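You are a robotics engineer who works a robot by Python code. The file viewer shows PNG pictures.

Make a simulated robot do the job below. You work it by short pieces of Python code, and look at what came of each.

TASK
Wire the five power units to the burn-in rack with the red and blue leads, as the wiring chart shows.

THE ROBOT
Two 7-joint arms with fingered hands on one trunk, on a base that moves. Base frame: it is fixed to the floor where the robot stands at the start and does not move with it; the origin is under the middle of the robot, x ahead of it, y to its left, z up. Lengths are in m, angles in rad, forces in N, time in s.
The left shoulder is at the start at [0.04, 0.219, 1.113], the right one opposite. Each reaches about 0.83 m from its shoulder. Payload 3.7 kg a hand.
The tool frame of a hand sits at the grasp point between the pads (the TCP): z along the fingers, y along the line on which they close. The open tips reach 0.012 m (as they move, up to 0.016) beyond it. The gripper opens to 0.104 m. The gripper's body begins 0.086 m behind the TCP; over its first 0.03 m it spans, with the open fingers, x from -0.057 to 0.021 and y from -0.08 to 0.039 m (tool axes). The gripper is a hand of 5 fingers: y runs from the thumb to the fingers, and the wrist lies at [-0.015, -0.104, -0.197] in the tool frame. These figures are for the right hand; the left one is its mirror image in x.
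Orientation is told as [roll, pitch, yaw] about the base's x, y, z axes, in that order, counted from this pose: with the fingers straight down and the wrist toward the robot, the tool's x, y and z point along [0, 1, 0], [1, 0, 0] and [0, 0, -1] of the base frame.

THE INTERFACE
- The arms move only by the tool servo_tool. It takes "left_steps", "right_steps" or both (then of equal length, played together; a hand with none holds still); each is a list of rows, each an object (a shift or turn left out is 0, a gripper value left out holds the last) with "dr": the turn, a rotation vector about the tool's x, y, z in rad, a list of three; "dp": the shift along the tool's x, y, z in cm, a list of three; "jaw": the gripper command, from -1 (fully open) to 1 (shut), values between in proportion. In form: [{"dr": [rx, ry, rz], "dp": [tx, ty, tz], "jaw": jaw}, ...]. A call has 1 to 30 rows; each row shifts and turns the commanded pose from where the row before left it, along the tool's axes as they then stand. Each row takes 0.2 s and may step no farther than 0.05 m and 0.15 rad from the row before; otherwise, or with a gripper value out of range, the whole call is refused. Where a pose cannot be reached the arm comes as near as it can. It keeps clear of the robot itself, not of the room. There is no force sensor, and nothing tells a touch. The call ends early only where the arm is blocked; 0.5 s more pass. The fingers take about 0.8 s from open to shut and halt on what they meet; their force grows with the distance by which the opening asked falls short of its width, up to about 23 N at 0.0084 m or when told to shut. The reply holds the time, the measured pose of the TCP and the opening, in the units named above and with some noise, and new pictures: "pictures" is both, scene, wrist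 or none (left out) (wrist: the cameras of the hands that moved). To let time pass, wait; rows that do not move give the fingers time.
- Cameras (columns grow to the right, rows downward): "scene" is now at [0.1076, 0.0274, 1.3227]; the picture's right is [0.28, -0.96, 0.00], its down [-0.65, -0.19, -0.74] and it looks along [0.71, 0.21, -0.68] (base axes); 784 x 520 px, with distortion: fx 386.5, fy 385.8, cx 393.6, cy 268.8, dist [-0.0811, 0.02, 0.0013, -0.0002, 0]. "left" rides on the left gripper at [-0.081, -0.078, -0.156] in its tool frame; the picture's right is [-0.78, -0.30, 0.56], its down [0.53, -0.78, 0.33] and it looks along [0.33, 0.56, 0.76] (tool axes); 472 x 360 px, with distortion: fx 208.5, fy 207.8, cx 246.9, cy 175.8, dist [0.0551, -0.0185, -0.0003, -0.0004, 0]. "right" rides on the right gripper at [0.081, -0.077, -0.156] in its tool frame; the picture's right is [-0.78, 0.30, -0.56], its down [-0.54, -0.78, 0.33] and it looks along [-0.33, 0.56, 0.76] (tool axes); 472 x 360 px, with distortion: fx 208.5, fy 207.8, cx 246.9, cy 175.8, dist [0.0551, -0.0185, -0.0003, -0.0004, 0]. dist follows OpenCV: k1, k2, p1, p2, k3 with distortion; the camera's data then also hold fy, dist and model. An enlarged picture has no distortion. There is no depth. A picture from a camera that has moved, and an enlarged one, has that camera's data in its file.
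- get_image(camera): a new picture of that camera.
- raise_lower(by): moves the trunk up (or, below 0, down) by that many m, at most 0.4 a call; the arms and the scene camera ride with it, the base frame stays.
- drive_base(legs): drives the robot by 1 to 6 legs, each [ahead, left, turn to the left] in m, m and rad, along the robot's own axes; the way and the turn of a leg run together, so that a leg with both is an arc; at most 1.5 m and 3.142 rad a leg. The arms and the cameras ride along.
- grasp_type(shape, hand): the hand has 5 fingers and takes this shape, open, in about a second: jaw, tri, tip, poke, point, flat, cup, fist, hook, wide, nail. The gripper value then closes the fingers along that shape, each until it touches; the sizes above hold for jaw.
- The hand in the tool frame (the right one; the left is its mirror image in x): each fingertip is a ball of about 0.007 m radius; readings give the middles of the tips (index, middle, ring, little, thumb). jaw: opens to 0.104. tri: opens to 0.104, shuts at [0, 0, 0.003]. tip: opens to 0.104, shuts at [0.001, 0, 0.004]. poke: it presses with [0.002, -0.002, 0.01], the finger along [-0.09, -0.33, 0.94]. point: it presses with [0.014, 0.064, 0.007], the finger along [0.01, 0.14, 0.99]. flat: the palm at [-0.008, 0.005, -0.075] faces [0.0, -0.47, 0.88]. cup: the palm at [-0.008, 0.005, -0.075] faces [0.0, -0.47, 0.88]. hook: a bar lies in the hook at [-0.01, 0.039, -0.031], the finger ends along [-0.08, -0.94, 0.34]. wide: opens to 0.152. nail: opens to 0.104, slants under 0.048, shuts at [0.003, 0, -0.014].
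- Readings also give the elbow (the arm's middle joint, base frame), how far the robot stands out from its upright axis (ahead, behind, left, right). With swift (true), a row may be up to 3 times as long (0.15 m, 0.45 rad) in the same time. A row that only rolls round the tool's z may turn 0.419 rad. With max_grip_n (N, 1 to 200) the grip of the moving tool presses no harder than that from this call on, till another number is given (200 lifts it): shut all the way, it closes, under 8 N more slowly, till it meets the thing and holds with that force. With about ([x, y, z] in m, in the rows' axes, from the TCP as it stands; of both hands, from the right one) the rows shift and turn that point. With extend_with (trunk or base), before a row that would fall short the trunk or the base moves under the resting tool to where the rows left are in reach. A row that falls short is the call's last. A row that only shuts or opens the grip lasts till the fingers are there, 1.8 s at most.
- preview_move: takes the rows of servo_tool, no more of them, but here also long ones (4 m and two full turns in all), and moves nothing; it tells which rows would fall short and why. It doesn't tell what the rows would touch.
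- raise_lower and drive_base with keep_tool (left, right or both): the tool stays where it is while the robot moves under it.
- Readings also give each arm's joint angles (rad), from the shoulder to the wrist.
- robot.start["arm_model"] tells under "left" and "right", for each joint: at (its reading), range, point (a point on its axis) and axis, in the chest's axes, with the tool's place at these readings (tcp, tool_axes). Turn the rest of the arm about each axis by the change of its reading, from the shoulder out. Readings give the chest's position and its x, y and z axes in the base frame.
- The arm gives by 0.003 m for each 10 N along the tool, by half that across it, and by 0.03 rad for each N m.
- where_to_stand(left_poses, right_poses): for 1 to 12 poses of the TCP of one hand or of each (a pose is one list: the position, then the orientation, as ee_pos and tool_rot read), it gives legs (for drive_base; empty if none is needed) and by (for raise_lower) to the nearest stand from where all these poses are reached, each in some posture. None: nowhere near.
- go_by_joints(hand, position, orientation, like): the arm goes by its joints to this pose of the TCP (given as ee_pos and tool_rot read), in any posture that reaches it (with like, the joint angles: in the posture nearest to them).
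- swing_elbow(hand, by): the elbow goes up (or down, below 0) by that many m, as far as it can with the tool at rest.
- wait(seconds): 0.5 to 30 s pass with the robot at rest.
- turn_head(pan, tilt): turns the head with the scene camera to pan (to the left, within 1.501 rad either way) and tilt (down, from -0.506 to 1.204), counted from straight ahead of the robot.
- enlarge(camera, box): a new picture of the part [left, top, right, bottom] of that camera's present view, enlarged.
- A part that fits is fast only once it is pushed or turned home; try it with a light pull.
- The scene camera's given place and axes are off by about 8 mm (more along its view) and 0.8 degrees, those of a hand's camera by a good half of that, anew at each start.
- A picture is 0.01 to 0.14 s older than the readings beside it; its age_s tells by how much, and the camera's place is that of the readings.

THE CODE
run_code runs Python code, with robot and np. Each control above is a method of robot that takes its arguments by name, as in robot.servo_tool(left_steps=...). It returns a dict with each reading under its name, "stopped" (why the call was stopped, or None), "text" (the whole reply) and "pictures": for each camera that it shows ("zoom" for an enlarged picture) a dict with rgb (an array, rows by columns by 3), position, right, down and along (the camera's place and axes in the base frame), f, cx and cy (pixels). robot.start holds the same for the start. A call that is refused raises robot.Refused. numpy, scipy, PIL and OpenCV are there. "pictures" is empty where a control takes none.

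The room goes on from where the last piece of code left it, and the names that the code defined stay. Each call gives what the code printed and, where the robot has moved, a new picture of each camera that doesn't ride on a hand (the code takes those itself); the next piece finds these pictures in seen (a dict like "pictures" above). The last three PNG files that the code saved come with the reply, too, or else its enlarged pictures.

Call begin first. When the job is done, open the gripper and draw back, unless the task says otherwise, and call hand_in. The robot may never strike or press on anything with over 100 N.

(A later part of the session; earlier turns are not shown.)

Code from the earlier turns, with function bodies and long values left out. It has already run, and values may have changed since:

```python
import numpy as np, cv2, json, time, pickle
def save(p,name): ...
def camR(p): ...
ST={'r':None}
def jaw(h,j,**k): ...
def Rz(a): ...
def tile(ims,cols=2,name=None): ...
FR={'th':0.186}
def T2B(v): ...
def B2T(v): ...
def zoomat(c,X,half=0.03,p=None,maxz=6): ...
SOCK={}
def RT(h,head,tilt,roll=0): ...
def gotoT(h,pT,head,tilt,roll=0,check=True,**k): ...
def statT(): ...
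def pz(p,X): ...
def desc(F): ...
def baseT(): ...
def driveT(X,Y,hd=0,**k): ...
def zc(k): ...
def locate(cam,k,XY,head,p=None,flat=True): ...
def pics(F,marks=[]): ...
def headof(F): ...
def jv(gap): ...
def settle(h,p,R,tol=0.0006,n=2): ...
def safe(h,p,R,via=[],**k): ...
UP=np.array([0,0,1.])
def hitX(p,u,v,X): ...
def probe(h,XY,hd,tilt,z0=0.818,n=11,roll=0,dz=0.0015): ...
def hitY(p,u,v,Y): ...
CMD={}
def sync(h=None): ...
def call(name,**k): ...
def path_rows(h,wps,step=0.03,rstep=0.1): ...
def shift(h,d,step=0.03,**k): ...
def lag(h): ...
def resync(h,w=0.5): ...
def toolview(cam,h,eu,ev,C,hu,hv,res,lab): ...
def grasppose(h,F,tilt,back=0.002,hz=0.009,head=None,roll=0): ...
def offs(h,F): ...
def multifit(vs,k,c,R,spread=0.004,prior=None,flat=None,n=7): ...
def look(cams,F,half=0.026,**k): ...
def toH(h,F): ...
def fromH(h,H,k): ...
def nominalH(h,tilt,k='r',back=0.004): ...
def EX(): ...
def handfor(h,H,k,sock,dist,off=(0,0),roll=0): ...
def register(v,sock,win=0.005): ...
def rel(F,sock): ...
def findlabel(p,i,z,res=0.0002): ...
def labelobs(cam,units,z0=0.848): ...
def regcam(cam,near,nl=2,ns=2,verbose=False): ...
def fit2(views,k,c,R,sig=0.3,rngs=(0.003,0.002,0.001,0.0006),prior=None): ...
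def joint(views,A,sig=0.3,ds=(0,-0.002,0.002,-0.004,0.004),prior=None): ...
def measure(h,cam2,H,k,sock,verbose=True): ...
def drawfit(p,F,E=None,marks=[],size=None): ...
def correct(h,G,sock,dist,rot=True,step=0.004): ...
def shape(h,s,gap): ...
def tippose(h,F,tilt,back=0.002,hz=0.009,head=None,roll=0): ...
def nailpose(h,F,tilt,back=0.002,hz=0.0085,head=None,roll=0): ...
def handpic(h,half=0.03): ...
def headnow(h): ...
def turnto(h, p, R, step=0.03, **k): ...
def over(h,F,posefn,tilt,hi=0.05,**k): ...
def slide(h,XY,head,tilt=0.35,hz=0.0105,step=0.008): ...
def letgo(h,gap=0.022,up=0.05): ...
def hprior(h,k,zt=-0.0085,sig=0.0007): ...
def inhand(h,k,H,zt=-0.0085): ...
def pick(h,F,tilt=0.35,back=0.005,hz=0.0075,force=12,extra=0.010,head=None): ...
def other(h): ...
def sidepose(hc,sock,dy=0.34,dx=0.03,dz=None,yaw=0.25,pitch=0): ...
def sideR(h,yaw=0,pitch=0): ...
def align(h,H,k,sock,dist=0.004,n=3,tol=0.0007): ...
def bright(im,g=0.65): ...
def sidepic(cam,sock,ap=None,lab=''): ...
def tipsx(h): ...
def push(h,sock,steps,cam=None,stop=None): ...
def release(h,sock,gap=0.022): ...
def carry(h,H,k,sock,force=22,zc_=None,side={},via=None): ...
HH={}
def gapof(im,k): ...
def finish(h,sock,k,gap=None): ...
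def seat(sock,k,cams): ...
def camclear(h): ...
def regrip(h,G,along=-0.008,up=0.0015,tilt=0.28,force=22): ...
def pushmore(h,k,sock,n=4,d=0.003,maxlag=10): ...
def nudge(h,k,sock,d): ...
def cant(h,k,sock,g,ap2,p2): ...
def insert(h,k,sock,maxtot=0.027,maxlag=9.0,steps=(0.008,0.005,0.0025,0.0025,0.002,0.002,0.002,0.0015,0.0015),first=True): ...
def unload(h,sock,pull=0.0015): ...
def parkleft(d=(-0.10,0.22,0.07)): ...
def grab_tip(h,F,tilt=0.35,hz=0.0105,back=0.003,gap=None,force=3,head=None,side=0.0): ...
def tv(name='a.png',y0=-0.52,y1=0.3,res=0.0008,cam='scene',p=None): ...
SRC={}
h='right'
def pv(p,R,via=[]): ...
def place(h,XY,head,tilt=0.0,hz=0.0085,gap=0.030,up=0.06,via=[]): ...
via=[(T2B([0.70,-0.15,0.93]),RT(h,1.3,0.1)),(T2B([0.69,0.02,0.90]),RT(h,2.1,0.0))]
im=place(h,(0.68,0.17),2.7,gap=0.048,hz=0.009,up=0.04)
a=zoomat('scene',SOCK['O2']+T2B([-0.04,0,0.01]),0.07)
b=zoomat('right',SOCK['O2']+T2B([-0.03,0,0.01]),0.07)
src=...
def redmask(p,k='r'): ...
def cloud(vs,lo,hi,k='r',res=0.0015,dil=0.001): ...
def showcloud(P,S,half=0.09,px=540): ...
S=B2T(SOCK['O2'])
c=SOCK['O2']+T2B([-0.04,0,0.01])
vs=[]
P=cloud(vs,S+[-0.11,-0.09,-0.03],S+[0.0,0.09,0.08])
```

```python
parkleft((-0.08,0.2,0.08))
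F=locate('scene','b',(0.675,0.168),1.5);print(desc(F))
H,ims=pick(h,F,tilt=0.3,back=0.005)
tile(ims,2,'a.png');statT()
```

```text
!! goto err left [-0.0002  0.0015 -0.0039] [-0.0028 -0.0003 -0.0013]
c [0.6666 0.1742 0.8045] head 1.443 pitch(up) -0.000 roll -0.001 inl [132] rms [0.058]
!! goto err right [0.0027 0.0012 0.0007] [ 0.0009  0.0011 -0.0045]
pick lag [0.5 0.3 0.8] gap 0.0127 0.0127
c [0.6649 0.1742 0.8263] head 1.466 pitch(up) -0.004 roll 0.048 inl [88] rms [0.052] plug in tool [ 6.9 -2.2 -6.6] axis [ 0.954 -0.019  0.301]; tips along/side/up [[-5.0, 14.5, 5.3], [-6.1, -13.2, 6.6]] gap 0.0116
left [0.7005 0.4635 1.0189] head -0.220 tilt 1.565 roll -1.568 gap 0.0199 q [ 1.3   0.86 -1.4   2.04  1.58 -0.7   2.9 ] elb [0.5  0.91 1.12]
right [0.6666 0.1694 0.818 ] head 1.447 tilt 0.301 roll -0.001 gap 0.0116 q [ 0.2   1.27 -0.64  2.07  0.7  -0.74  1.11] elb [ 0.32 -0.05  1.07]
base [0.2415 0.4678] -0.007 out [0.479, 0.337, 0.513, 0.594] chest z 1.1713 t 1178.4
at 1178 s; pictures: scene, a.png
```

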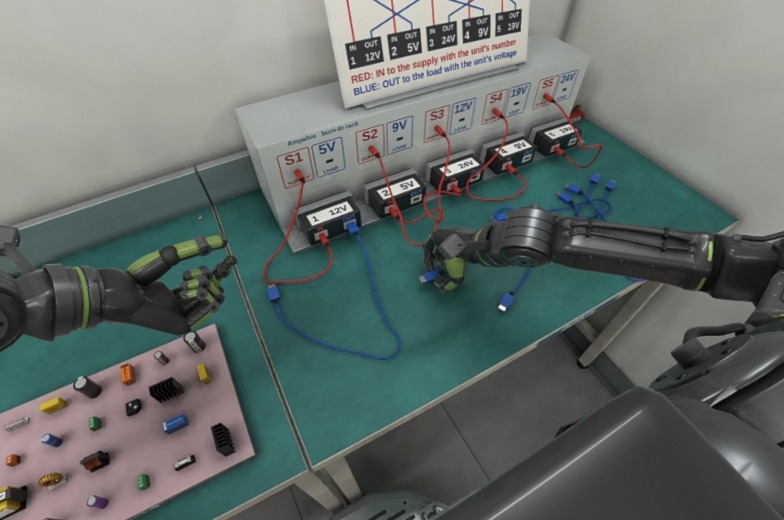

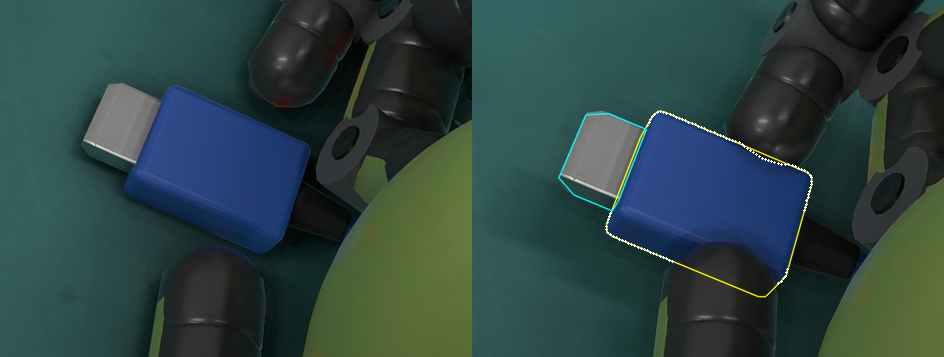

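```python
src='''
def above(h,H,k,sock,dist=0.008,up=0.08,force=22,zc_=None):
    jaw(h,1,max_grip_n=force);call('wait',seconds=0.5)
    p,R=handfor(h,H,k,sock,dist,off=(0,up));s=1 if h=='right' else -1;pT=B2T(p);zc_=zc_ or pT[2]+0.005
    c=B2T(CMD[h][0])
    if c[2]<zc_-0.02: shift(h,UP*min(0.06,zc_-c[2]),step=0.015)
    a0=(s*headnow(h)+1.6)%(2*np.pi)-1.6;c=B2T(CMD[h][0]);q=np.array([pT[0]-0.06,pT[1],zc_]);mid=(c+q)/2;mid[2]=zc_
    safe(h,p,R,via=[(T2B(mid),Rz(s*a0/2)@R),(T2B(q),R)],step=0.02)
    if ST['r'][h+'_finger_gap']<0.003: raise RuntimeError('plug lost')
    call('wait',seconds=0.5);resync(h,0.5)
    A,H=inhand(h,k,H,-0.008 if k=='r' else None);print(rel(A,sock),offs(h,A));HH[h]=H
    return A,H
'''
open('lib27.py','w').write(src);exec(src)
A,H=above(h,H,'b','O2',up=0.085)
b=zoomat('scene',SOCK['O2']+T2B([-0.04,0,0.04]),0.08)
tile([b,pics(A)[0],zoomat(h,SOCK['O2']+T2B([-0.03,0,0.04]),0.07)],3,'a.png')
```

```text
tip-sock [-7.6 -1.8 88. ] yaw -0.001 pitch 0.040 roll 0.012 inl [84] plug in tool [ 7.9  0.1 -7.8] axis [ 0.965 -0.013  0.261]; tips along/side/up [[-4.7, 11.6, 4.2], [-6.1, -16.8, 4.8]] gap 0.0103
at 1186 s; pictures: scene
```

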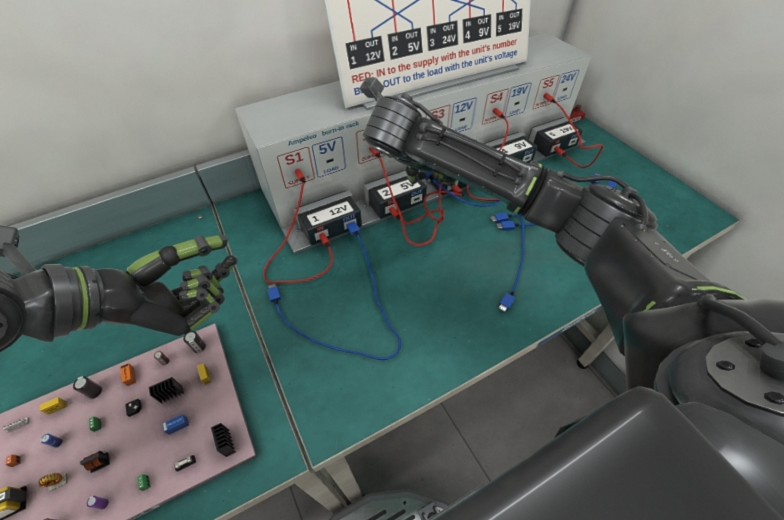

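```python
safe('left',*sidepose('left','O2',dz=0.185))
p,R=handfor(h,H,'b','O2',0.008,off=(0,0.04));safe(h,p,R,step=0.008);call('wait',seconds=0.5)
c=SOCK['O2']+T2B([-0.035,0,0.025])
def three(c,half=0.06):
    s=zoomat('scene',c,half)['rgb'];s=cv2.resize(s,(543,360),interpolation=cv2.INTER_AREA)
    return [s,zoomat('left',c,half),zoomat('right',c,half)]
tile(three(c),3,'a.png')
```

```text
!! goto err left [-0.0017  0.0027 -0.0006] [-0.0013  0.0012  0.0007]
at 1190 s; pictures: scene, a.png
```

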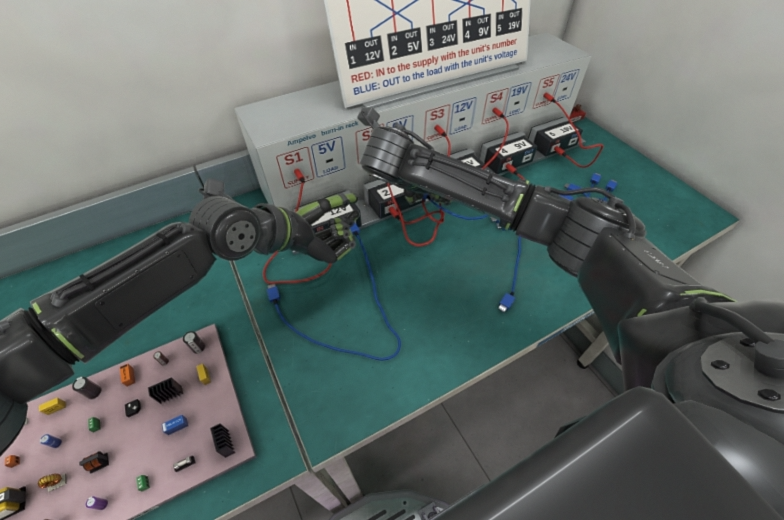

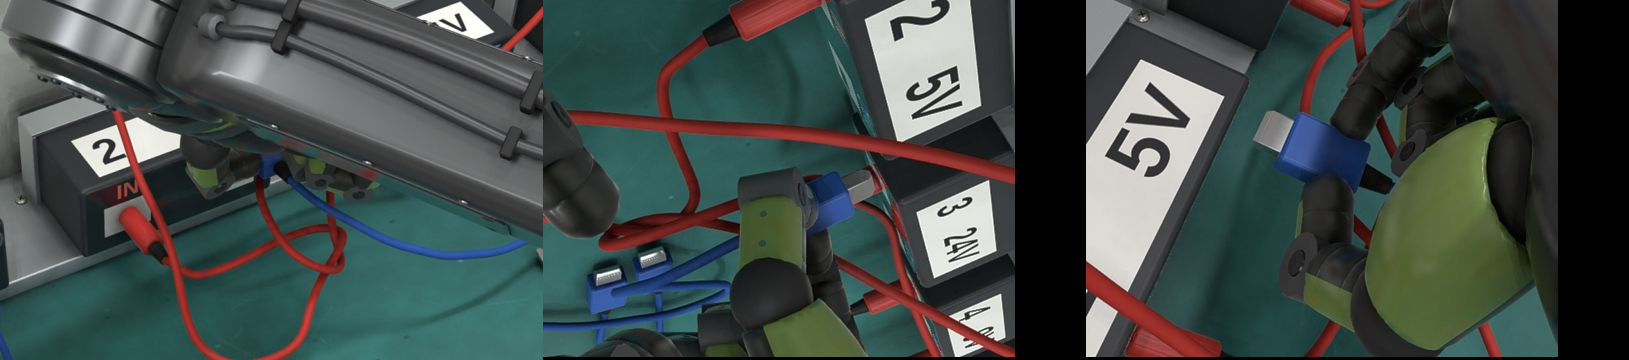

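```python
p,R=handfor(h,H,'b','O2',0.008);safe(h,p,R,step=0.006);call('wait',seconds=0.5);print(lag(h))
c=SOCK['O2']+T2B([-0.025,0,0.005])
tile(three(c,0.05),3,'a.png')
```

```text
[-0.9  1.9 -0.8  4.   3.6  0.6]
at 1192 s; pictures: scene, a.png
```

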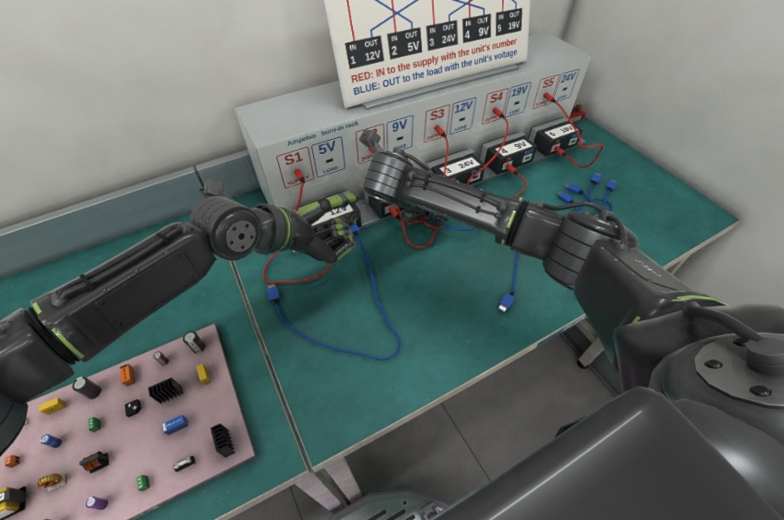

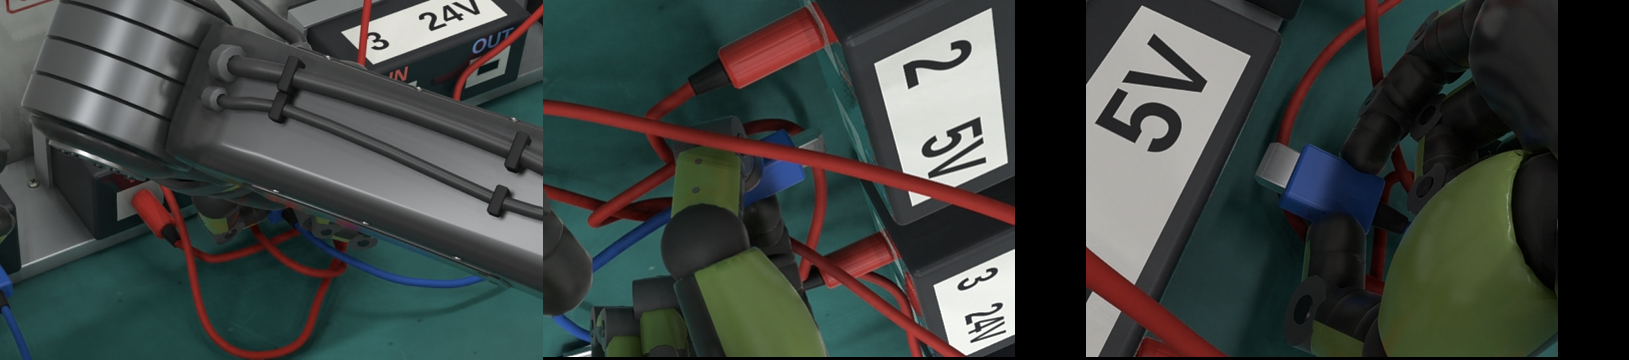

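```python
safe('left',*sidepose('left','O2',dz=0.26,dy=0.32));call('wait',seconds=0.5)
c=SOCK['O2']+T2B([-0.018,0,0.0])
tile([zoomat('left',c,0.028,maxz=10),zoomat('right',c,0.028,maxz=10)],2,'a.png')
```

```text
Traceback (most recent call last):
  File "code149", line 1, in <module>
    safe('left',*sidepose('left','O2',dz=0.26,dy=0.32));call('wait',seconds=0.5)
    ~~~~^^^^^^^^^^^^^^^^^^^^^^^^^^^^^^^^^^^^^^^^^^^^^^^
RuntimeError: PREVIEW left hand would fall short: row 1 (row 1: the arm would meet the other arm; short by 0.038 m and 0.0 rad; the last pose is in reach with the trunk moved by -0.05 m; with extend_with the robot looks for a place from which the rows are in reach)
at 1192 s; pictures: scene
```

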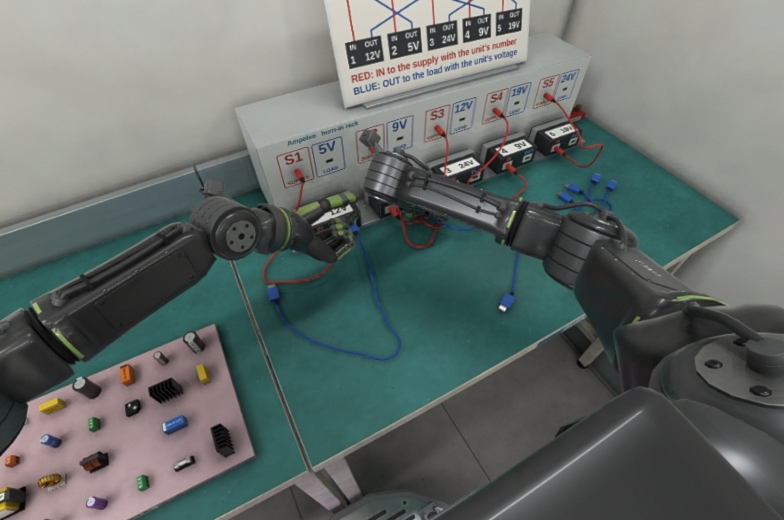

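```python
safe('left',*sidepose('left','O2',dz=0.17,dy=0.38));call('wait',seconds=0.5)
c=SOCK['O2']+T2B([-0.018,0,0.0])
tile([zoomat('left',c,0.028,maxz=10),zoomat('right',c,0.028,maxz=10)],2,'a.png')
```

```text
!! goto err left [ 0.0008  0.0041 -0.    ] [-0.0018  0.0002 -0.0003]
at 1194 s; pictures: scene, a.png
```

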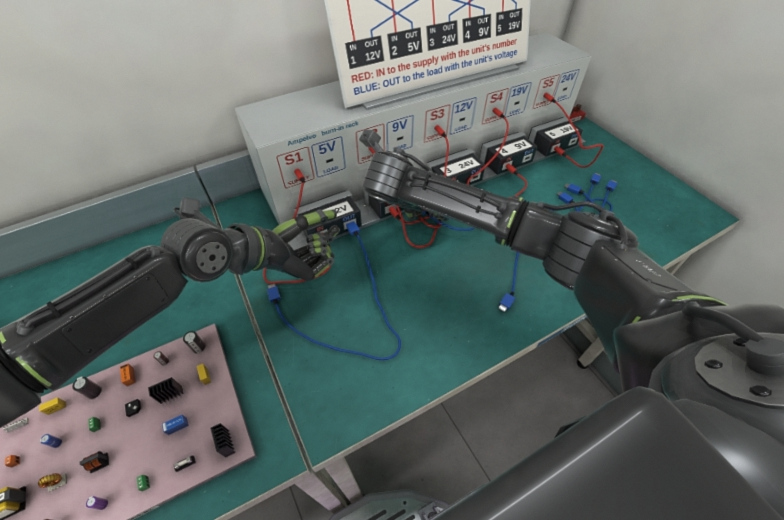

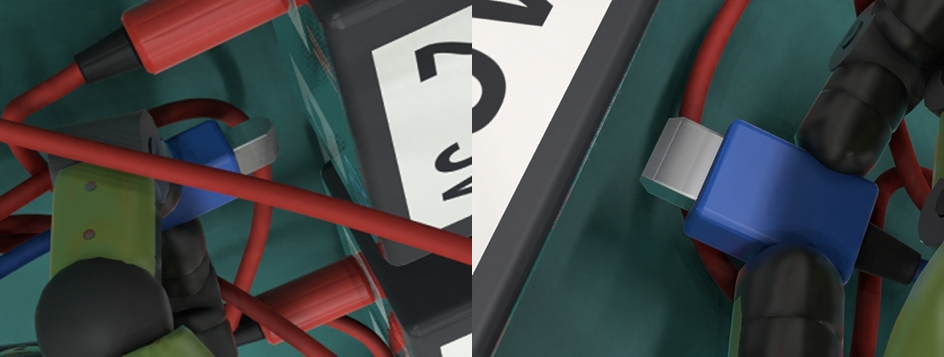

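```python
S=B2T(SOCK['O2']);c=SOCK['O2']+T2B([-0.018,0,0.0]);vs=[]
for cam in['left','right']:
    ap,sh,p,i=regcam(cam,SOCK['O2']);print(i);vs.append(ap(zoomat(cam,c,0.04,p,maxz=10)))
P=cloud(vs,S+[-0.05,-0.05,-0.03],S+[0.0,0.05,0.03],res=0.0008,dil=0.0003);print(len(P))
Q=(P-S)*1000
for y in range(-40,24,4):
    m=np.abs(Q[:,1]-y)<1
    if m.any(): print(y,m.sum(),'x',np.percentile(Q[m,0],[5,50,95]).round(1),'z',np.percentile(Q[m,2],[5,50,95]).round(1))
save(showcloud(P,S,half=0.06),'a.png')
```

```text
left ['lab2:2', 'lab3:2', 'L2'] shift [-0.2 -0.7  3.2] res 0.15
right ['lab2:3', 'lab3:3'] shift [-0.2  1.3 -0.4] res 0.16
8181
-40 369 x [-29.2 -16.4 -10.8] z [-26.   10.8  20.4]
-36 370 x [-28.4 -14.4 -10.8] z [-23.6  15.6  23.6]
-32 349 x [-26.8 -13.2 -10. ] z [-22.   18.8  27.3]
-28 313 x [-26.  -12.4 -10. ] z [-20.4  18.8  28.4]
-24 261 x [-14.  -11.6  -9.2] z [-18.    5.2  29.2]
-20 232 x [-13.2 -11.6  -9.2] z [-16.4   6.   29.2]
-16 203 x [-13.2 -10.8  -9.2] z [-14.8   7.6  29.2]
-12 169 x [-12.4 -10.   -8.4] z [ 0.4 10.8 29.2]
-8 149 x [-12.4 -10.   -8.4] z [ 2.3 11.6 29.2]
-4 122 x [-12.4 -10.   -7.6] z [ 6.8 13.2 30. ]
0 69 x [-12.4 -10.   -7.9] z [11.6 14.8 30. ]
4 6 x [-10.6 -10.   -8.6] z [18. 30. 30.]
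at 1194 s; pictures: a.png
```

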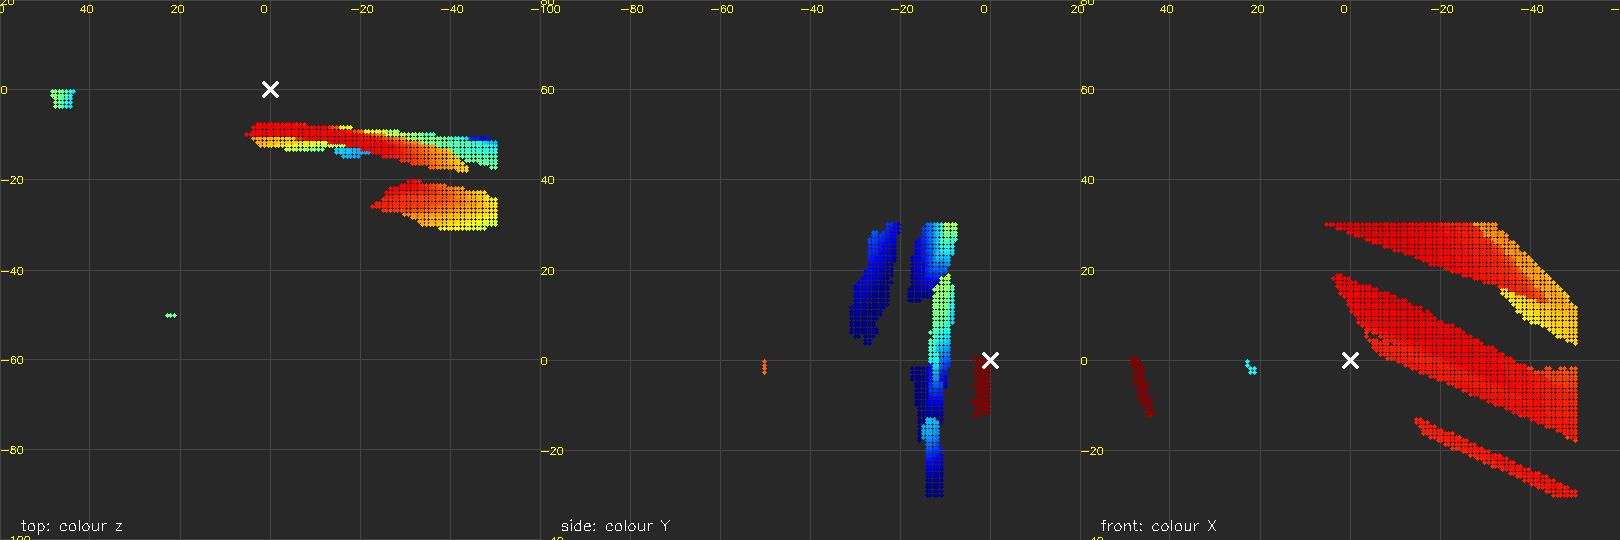

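```python
def redmask(p,k='r'):
    I=p['rgb'].astype(float);r,g,b=I[...,0],I[...,1],I[...,2]
    return (r>1.45*g)&(r>1.45*b)&(r>25) if k=='r' else (b>1.35*g)&(b>1.7*r)&(b>45)
P=cloud(vs,S+[-0.04,-0.01,-0.03],S+[-0.005,0.03,0.0],res=0.0006,dil=0.0002);print(len(P))
Q=(P-S)*1000
for x in range(-40,-4,2):
    m=np.abs(Q[:,0]-x)<1
    if m.any(): print(x,m.sum(),'y',np.percentile(Q[m,1],[5,50,95]).round(1),'z',np.percentile(Q[m,2],[5,50,95]).round(1))
G,H2=measure(h,'left',H,'b','O2')
tile(pics(G,[SOCK['O2']])+vs,2,'a.png')
```

```text
742
-28 30 y [ 9.2 11.  12.8] z [-10.2  -8.7  -7.2]
-26 139 y [ 3.1 11.  13.4] z [-25.3  -8.4  -6.5]
-24 430 y [-1.   3.8 11.6] z [-29.4 -22.2  -7.2]
-22 120 y [ 0.8  8.  10.4] z [-24.   -9.6  -7.2]
-20 15 y [6.8 8.  9.4] z [-11.   -8.4  -6.6]
-14 1 y [-8.8 -8.8 -8.8] z [0. 0. 0.]
-12 7 y [-10.   -9.4  -9. ] z [0. 0. 0.]
right ['lab2:3', 'lab3:3'] shift [-0.2  1.3 -0.4] res 0.16 | left ['lab2:2', 'lab3:2', 'L2'] shift [-0.2 -0.6  3.2] res 0.15
   tip-sock [-8.6  0.4 -0.4] yaw -0.036 pitch -0.023 roll -0.026 inl [86, 53] off [-0.09 -0.24] H [ 6.6 -1.9 -7.8] [0.957 0.02  0.288]
at 1194 s; pictures: a.png
```

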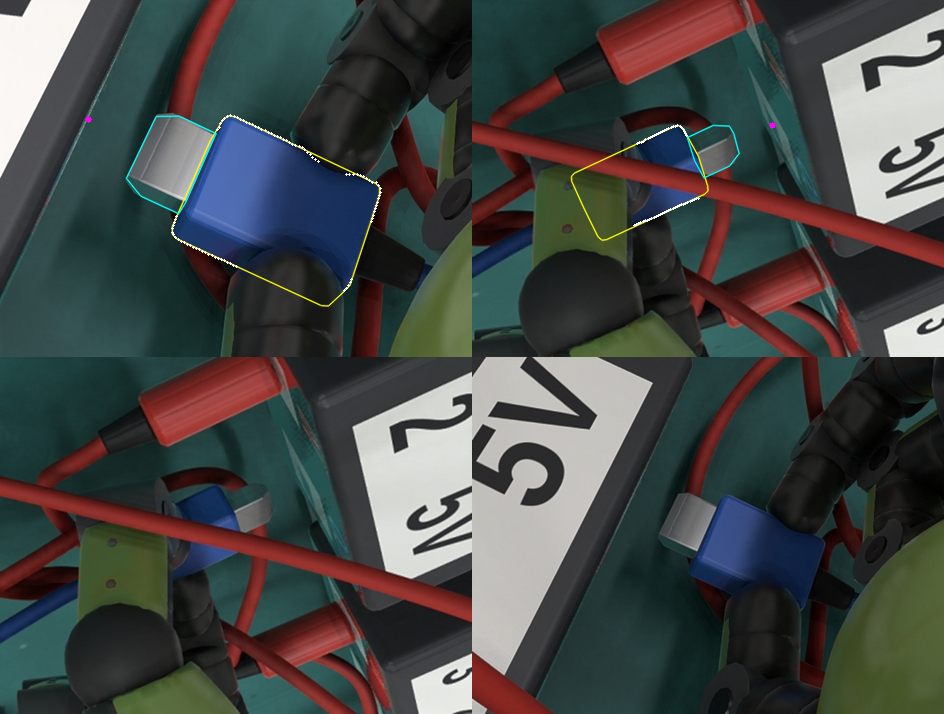

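```python
H=H2
shift(h,T2B([0,0,0.05]),step=0.008);call('wait',seconds=0.5)
c=SOCK['O2']+T2B([-0.025,0,0.02]);ims=[zoomat('left',c,0.04,maxz=10),zoomat('right',c,0.04,maxz=10)]
shift(h,T2B([0.005,-0.015,0]),step=0.008)
shift(h,T2B([0,0,-0.03]),step=0.006);call('wait',seconds=0.5)
ims+=[zoomat('left',c,0.04,maxz=10),zoomat('right',c,0.04,maxz=10)]
shift(h,T2B([0,0,-0.02]),step=0.005);call('wait',seconds=0.5)
c=SOCK['O2']+T2B([-0.025,0,0.0]);ims+=[zoomat('left',c,0.04,maxz=10),zoomat('right',c,0.04,maxz=10)]
tile(ims,2,'a.png');print(lag(h))
```

```text
[-1.4  1.2 -2.4  2.   0.6  1.8]
at 1202 s; pictures: scene, a.png
```

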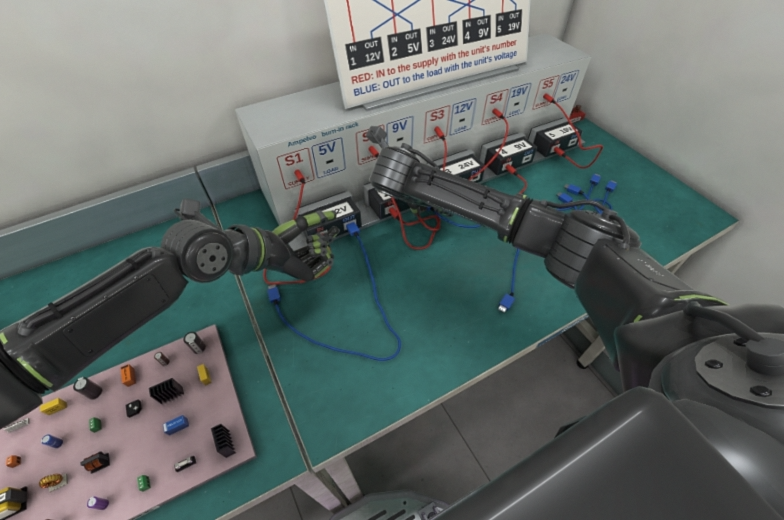

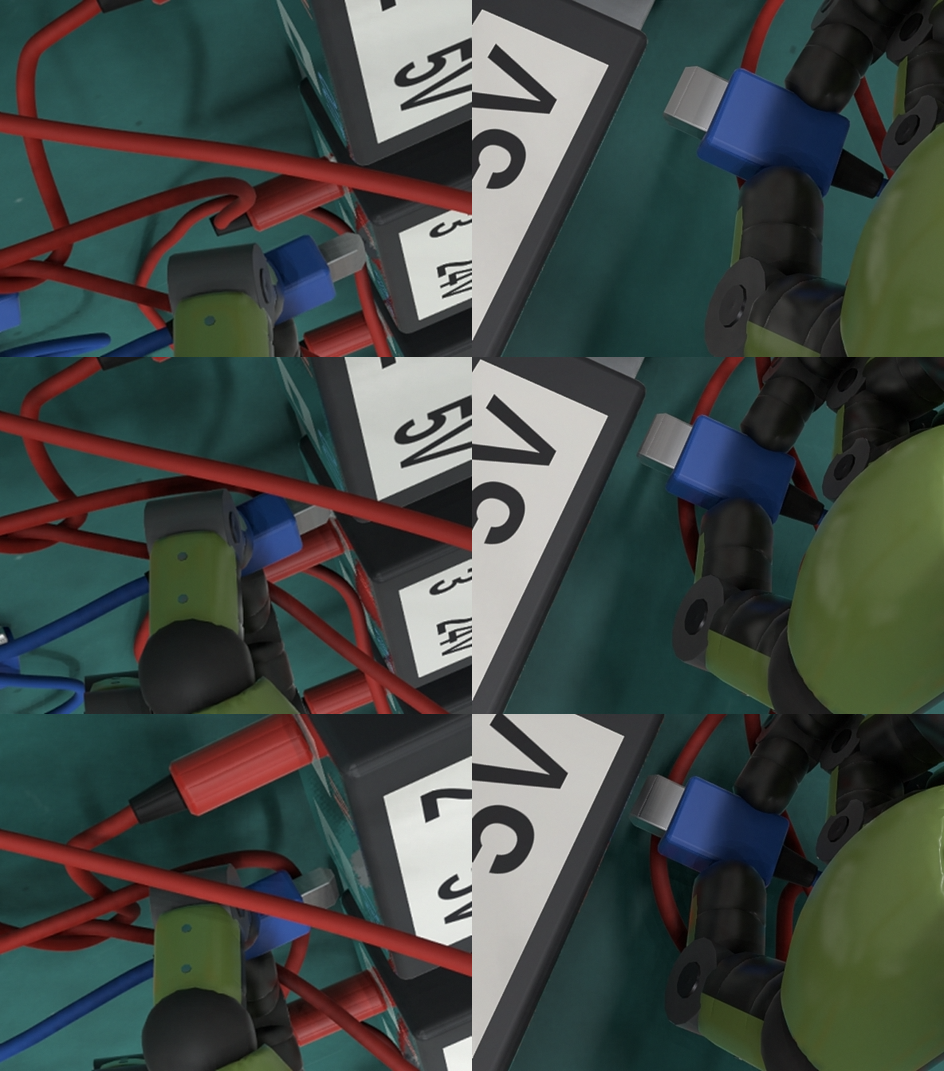

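```python
shift(h,T2B([-0.003,0,0.004]));shift(h,T2B([0,0,0.055]),step=0.01)
p,R=handfor(h,H,'b','O2',-0.022,off=(-0.003,0.056));safe(h,p,R,step=0.01)
p,R=handfor(h,H,'b','O2',-0.022,off=(-0.003,0.036));safe(h,p,R,step=0.005);call('wait',seconds=0.5);print(lag(h))
c=SOCK['O2']+T2B([-0.02,0,0.03]);ims=[zoomat('left',c,0.04,maxz=10),zoomat('right',c,0.04,maxz=10)]
p,R=handfor(h,H,'b','O2',0.006,off=(-0.003,0.035));safe(h,p,R,step=0.005)
p,R=handfor(h,H,'b','O2',0.007,off=(-0.002,0.02));safe(h,p,R,step=0.005);call('wait',seconds=0.5)
c=SOCK['O2']+T2B([-0.03,0,0.02]);ims+=[zoomat('left',c,0.04,maxz=10),zoomat('right',c,0.04,maxz=10)]
p,R=handfor(h,H,'b','O2',0.007);safe(h,p,R,step=0.005);call('wait',seconds=0.5)
c=SOCK['O2']+T2B([-0.025,0,0.0]);ims+=[zoomat('left',c,0.04,maxz=10),zoomat('right',c,0.04,maxz=10)]
tile(ims,2,'a.png');print(lag(h))
```

```text
[-1.3  0.2 -0.6 -3.8  2.1  1.5]
!! goto err right [-0.0019  0.0004 -0.0027] [-0.0027 -0.0004  0.0015]
[-1.7  0.6 -2.7 -2.8  0.1  1.5]
at 1212 s; pictures: scene, a.png
```

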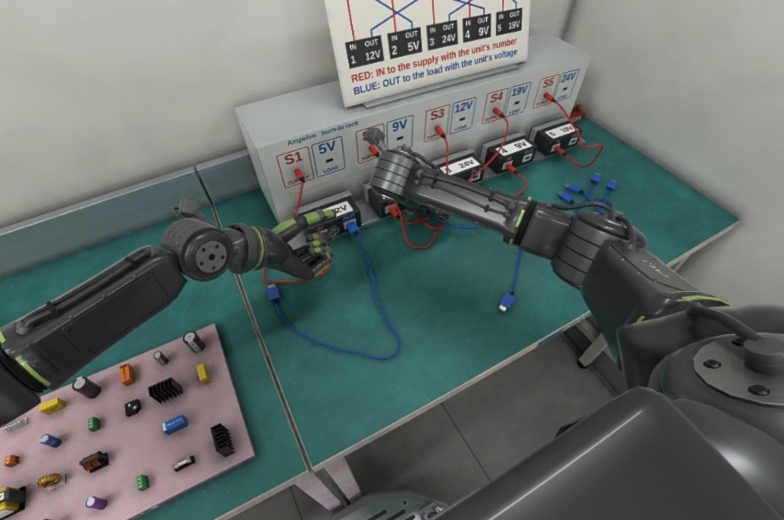

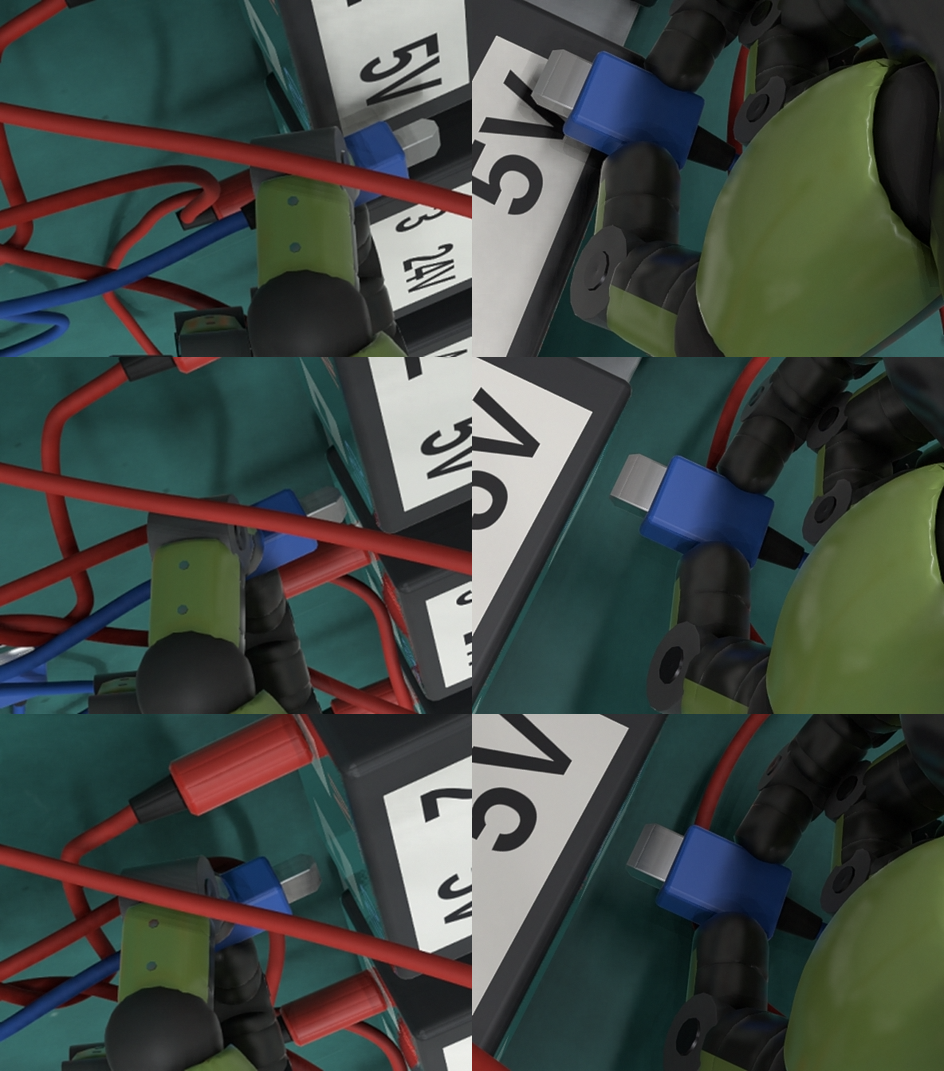

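```python
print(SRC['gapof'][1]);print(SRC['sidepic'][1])
resync(h,0.7)
G,H=align(h,H,'b','O2')
ap,sh,p,i=regcam('left',SOCK['O2'],nl=1,ns=0);im=sidepic('left','O2',ap);print(gapof(im,'b'))
tile(pics(G,[SOCK['O2']])+[im],2,'a.png')
```

```text
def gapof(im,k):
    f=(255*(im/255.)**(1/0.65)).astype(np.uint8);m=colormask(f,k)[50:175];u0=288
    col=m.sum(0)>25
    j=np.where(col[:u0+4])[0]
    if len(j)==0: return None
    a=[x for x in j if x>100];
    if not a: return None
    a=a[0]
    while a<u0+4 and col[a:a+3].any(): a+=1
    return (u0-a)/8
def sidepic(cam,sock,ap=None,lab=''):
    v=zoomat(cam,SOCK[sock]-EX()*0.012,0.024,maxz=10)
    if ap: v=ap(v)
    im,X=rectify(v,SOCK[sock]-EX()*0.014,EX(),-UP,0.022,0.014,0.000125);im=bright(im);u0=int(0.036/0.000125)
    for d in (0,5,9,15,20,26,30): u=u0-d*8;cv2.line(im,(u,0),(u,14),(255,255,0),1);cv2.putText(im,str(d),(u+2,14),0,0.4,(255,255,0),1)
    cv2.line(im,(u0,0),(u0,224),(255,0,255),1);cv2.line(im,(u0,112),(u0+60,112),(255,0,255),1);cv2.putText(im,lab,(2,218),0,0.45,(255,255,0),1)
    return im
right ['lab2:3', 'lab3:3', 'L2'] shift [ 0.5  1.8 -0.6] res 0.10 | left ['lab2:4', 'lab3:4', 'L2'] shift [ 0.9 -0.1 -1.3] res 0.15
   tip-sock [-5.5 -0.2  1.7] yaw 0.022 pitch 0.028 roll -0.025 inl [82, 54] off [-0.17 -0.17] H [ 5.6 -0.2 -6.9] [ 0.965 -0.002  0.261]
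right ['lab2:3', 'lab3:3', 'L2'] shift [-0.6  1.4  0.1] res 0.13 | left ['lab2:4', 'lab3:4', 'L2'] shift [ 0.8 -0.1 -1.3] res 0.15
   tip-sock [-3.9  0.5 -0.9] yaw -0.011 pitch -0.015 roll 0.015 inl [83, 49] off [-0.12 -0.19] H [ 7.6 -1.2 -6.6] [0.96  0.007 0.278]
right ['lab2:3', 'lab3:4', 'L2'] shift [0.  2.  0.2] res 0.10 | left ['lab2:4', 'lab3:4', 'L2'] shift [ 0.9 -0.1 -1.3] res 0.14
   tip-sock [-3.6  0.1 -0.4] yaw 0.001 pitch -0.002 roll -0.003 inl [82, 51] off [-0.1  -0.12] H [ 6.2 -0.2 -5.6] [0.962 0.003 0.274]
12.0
at 1214 s; pictures: scene, a.png
```

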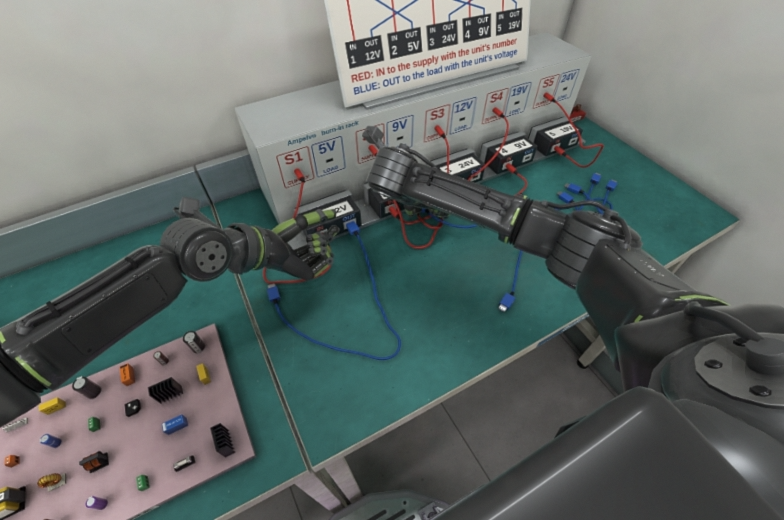

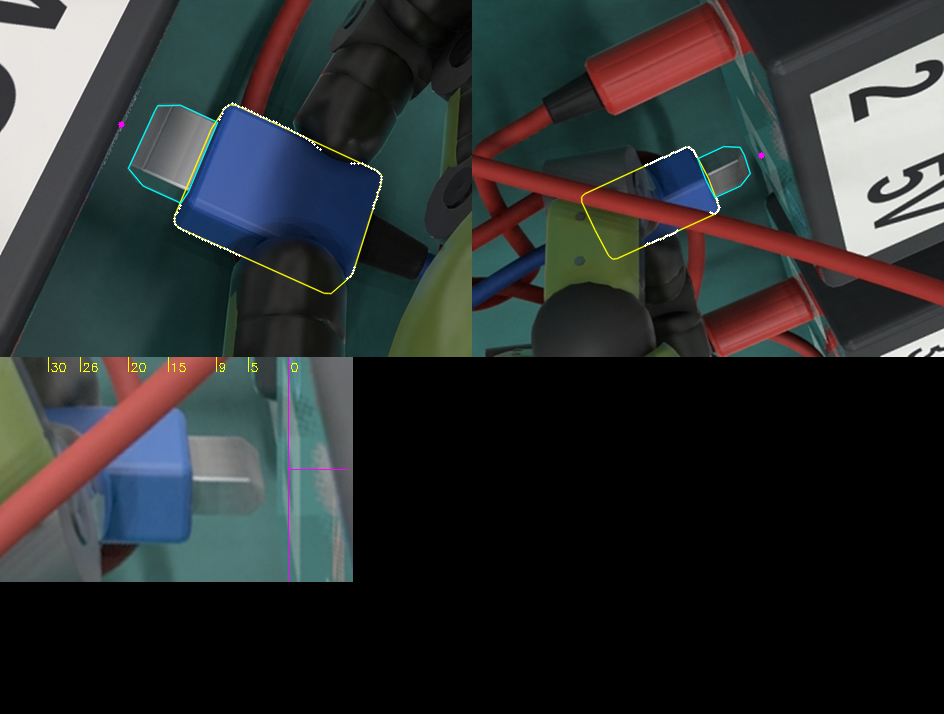

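```python
shift(h,T2B([0,0,0.0003]))
ok,ims2=insert(h,'b','O2');print(ok);tile(ims2+[handpic(h)],2,'a.png')
```

```text
tot 8.0 lag [1.8 0.8 0.4] gap 6.375 f 0.01 
tot 13.0 lag [3.1 1.1 0.5] gap 4.75 f 0.01 yaw 0.097 pitch 0.058 inl [49, 84]
tot 15.5 lag [5.  2.8 0.4] gap 3.875 f 0.01 yaw 0.092 pitch 0.024 inl [48, 82]
tot 18.0 lag [5.1 3.4 0.9] gap 3.375 f 0.0102 yaw 0.083 pitch -0.008 inl [47, 84]
tot 20.0 lag [4.3 4.9 0.8] gap -0.5 f 0.0101 
tot 22.0 lag [6.2 4.9 1.1] gap -0.5 f 0.0101 
True
at 1223 s; pictures: scene, a.png
```

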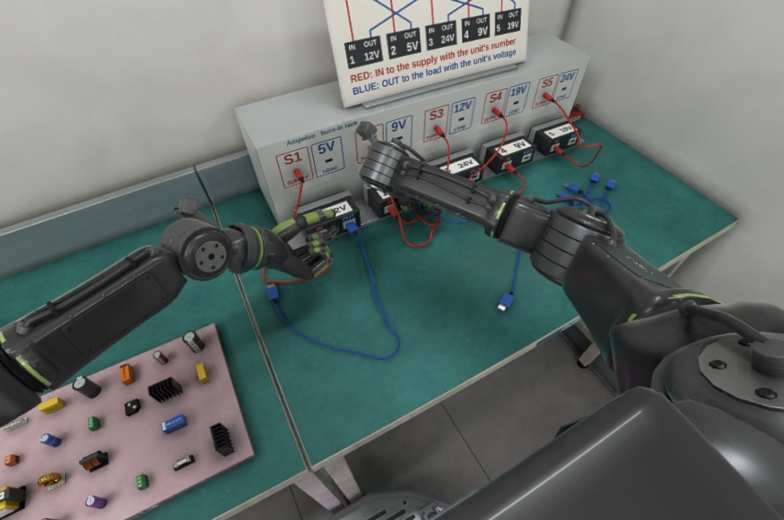

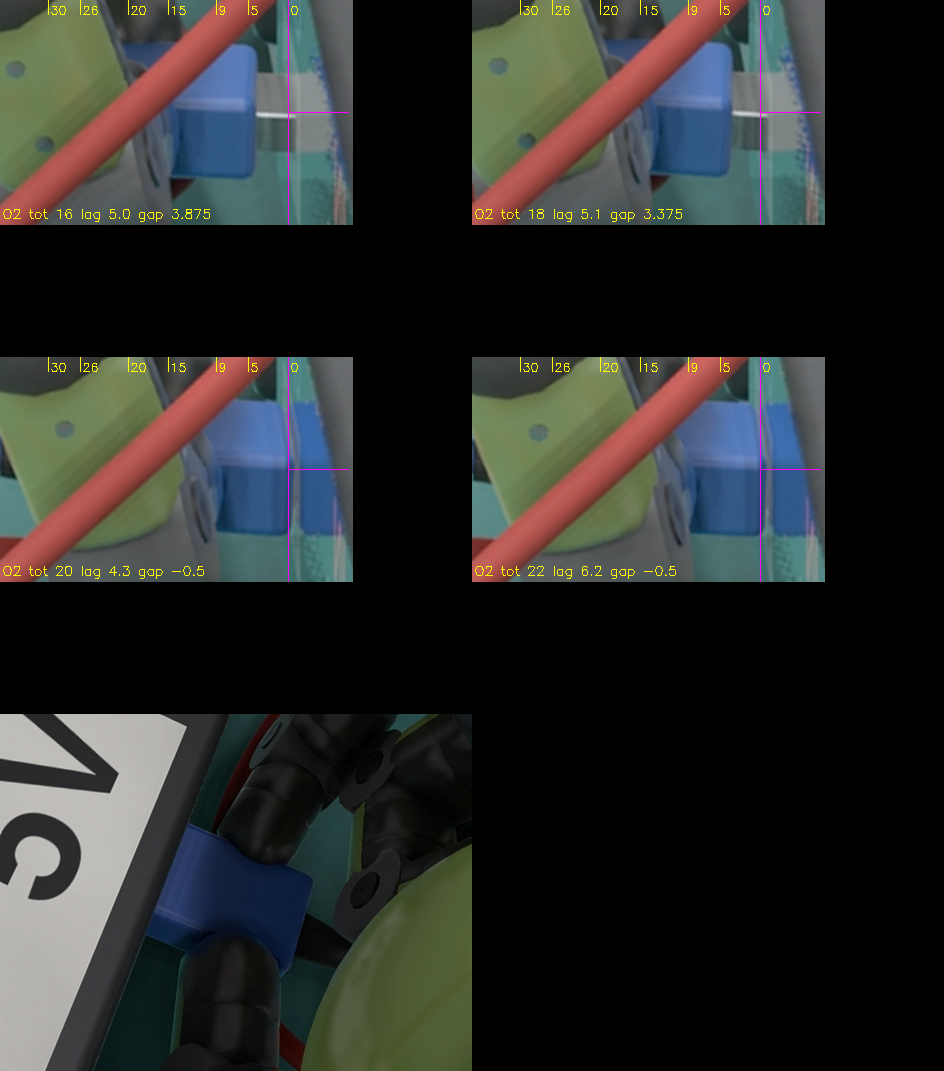

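```python
shift(h,T2B([0,-0.0025,0]));ims=finish(h,'O2','b',gap=0.026)
tile(ims+three(SOCK['O2']+T2B([-0.03,0,0]),0.06)[1:],2,'a.png');parkleft((-0.1,0.2,0.1))
```

```text
pull [-1.4  1.9  0.3]
open 0.0264
O2 front gap mm 0.01 tip-sock [9.  1.1 0.4] yaw 0.004 pitch -0.036 roll 0.010 inl [108, 133]
at 1233 s; pictures: scene, a.png
```

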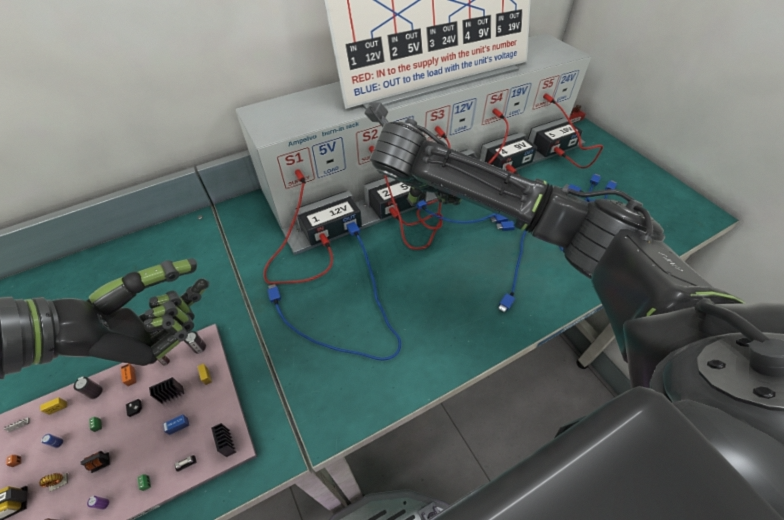

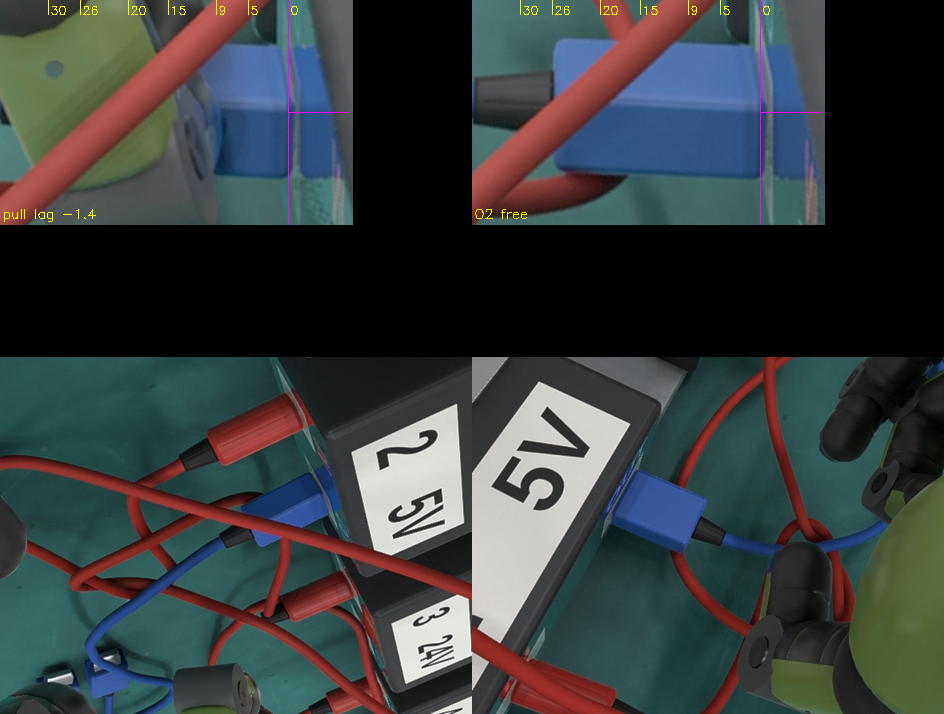

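```python
shift(h,T2B([-0.04,0,0.04]))
F=locate('scene','b',(0.572,0.075),1.9);print(desc(F))
H,ims=pick(h,F,tilt=0.36,back=0.005)
tile(ims,2,'a.png');statT()
```

```text
c [0.5706 0.078  0.8045] head 2.009 pitch(up) 0.006 roll -0.004 inl [129] rms [0.051]
pick lag [ 0.6  1.4 -1.3] gap 0.0127 0.0126
c [0.5675 0.0757 0.8268] head 1.992 pitch(up) -0.018 roll 0.065 inl [89] rms [0.056] plug in tool [ 5.2 -1.  -7.7] axis [0.927 0.017 0.374]; tips along/side/up [[-4.3, 14.2, 4.0], [-4.8, -13.5, 6.2]] gap 0.0125
left [0.6817 0.5023 1.0192] head -0.222 tilt 1.567 roll -1.569 gap 0.0199 q [ 1.27  1.01 -1.39  2.12  1.68 -0.7   2.79] elb [0.47 0.94 1.12]
right [0.5693 0.0742 0.8178] head 2.010 tilt 0.366 roll 0.001 gap 0.0125 q [ 0.54  1.65 -1.22  1.8   2.49 -0.52 -0.93] elb [ 0.29 -0.07  1.18]
base [0.2415 0.4678] -0.007 out [0.448, 0.337, 0.543, 0.598] chest z 1.1731 t 1245.2
at 1245 s; pictures: scene, a.png
```

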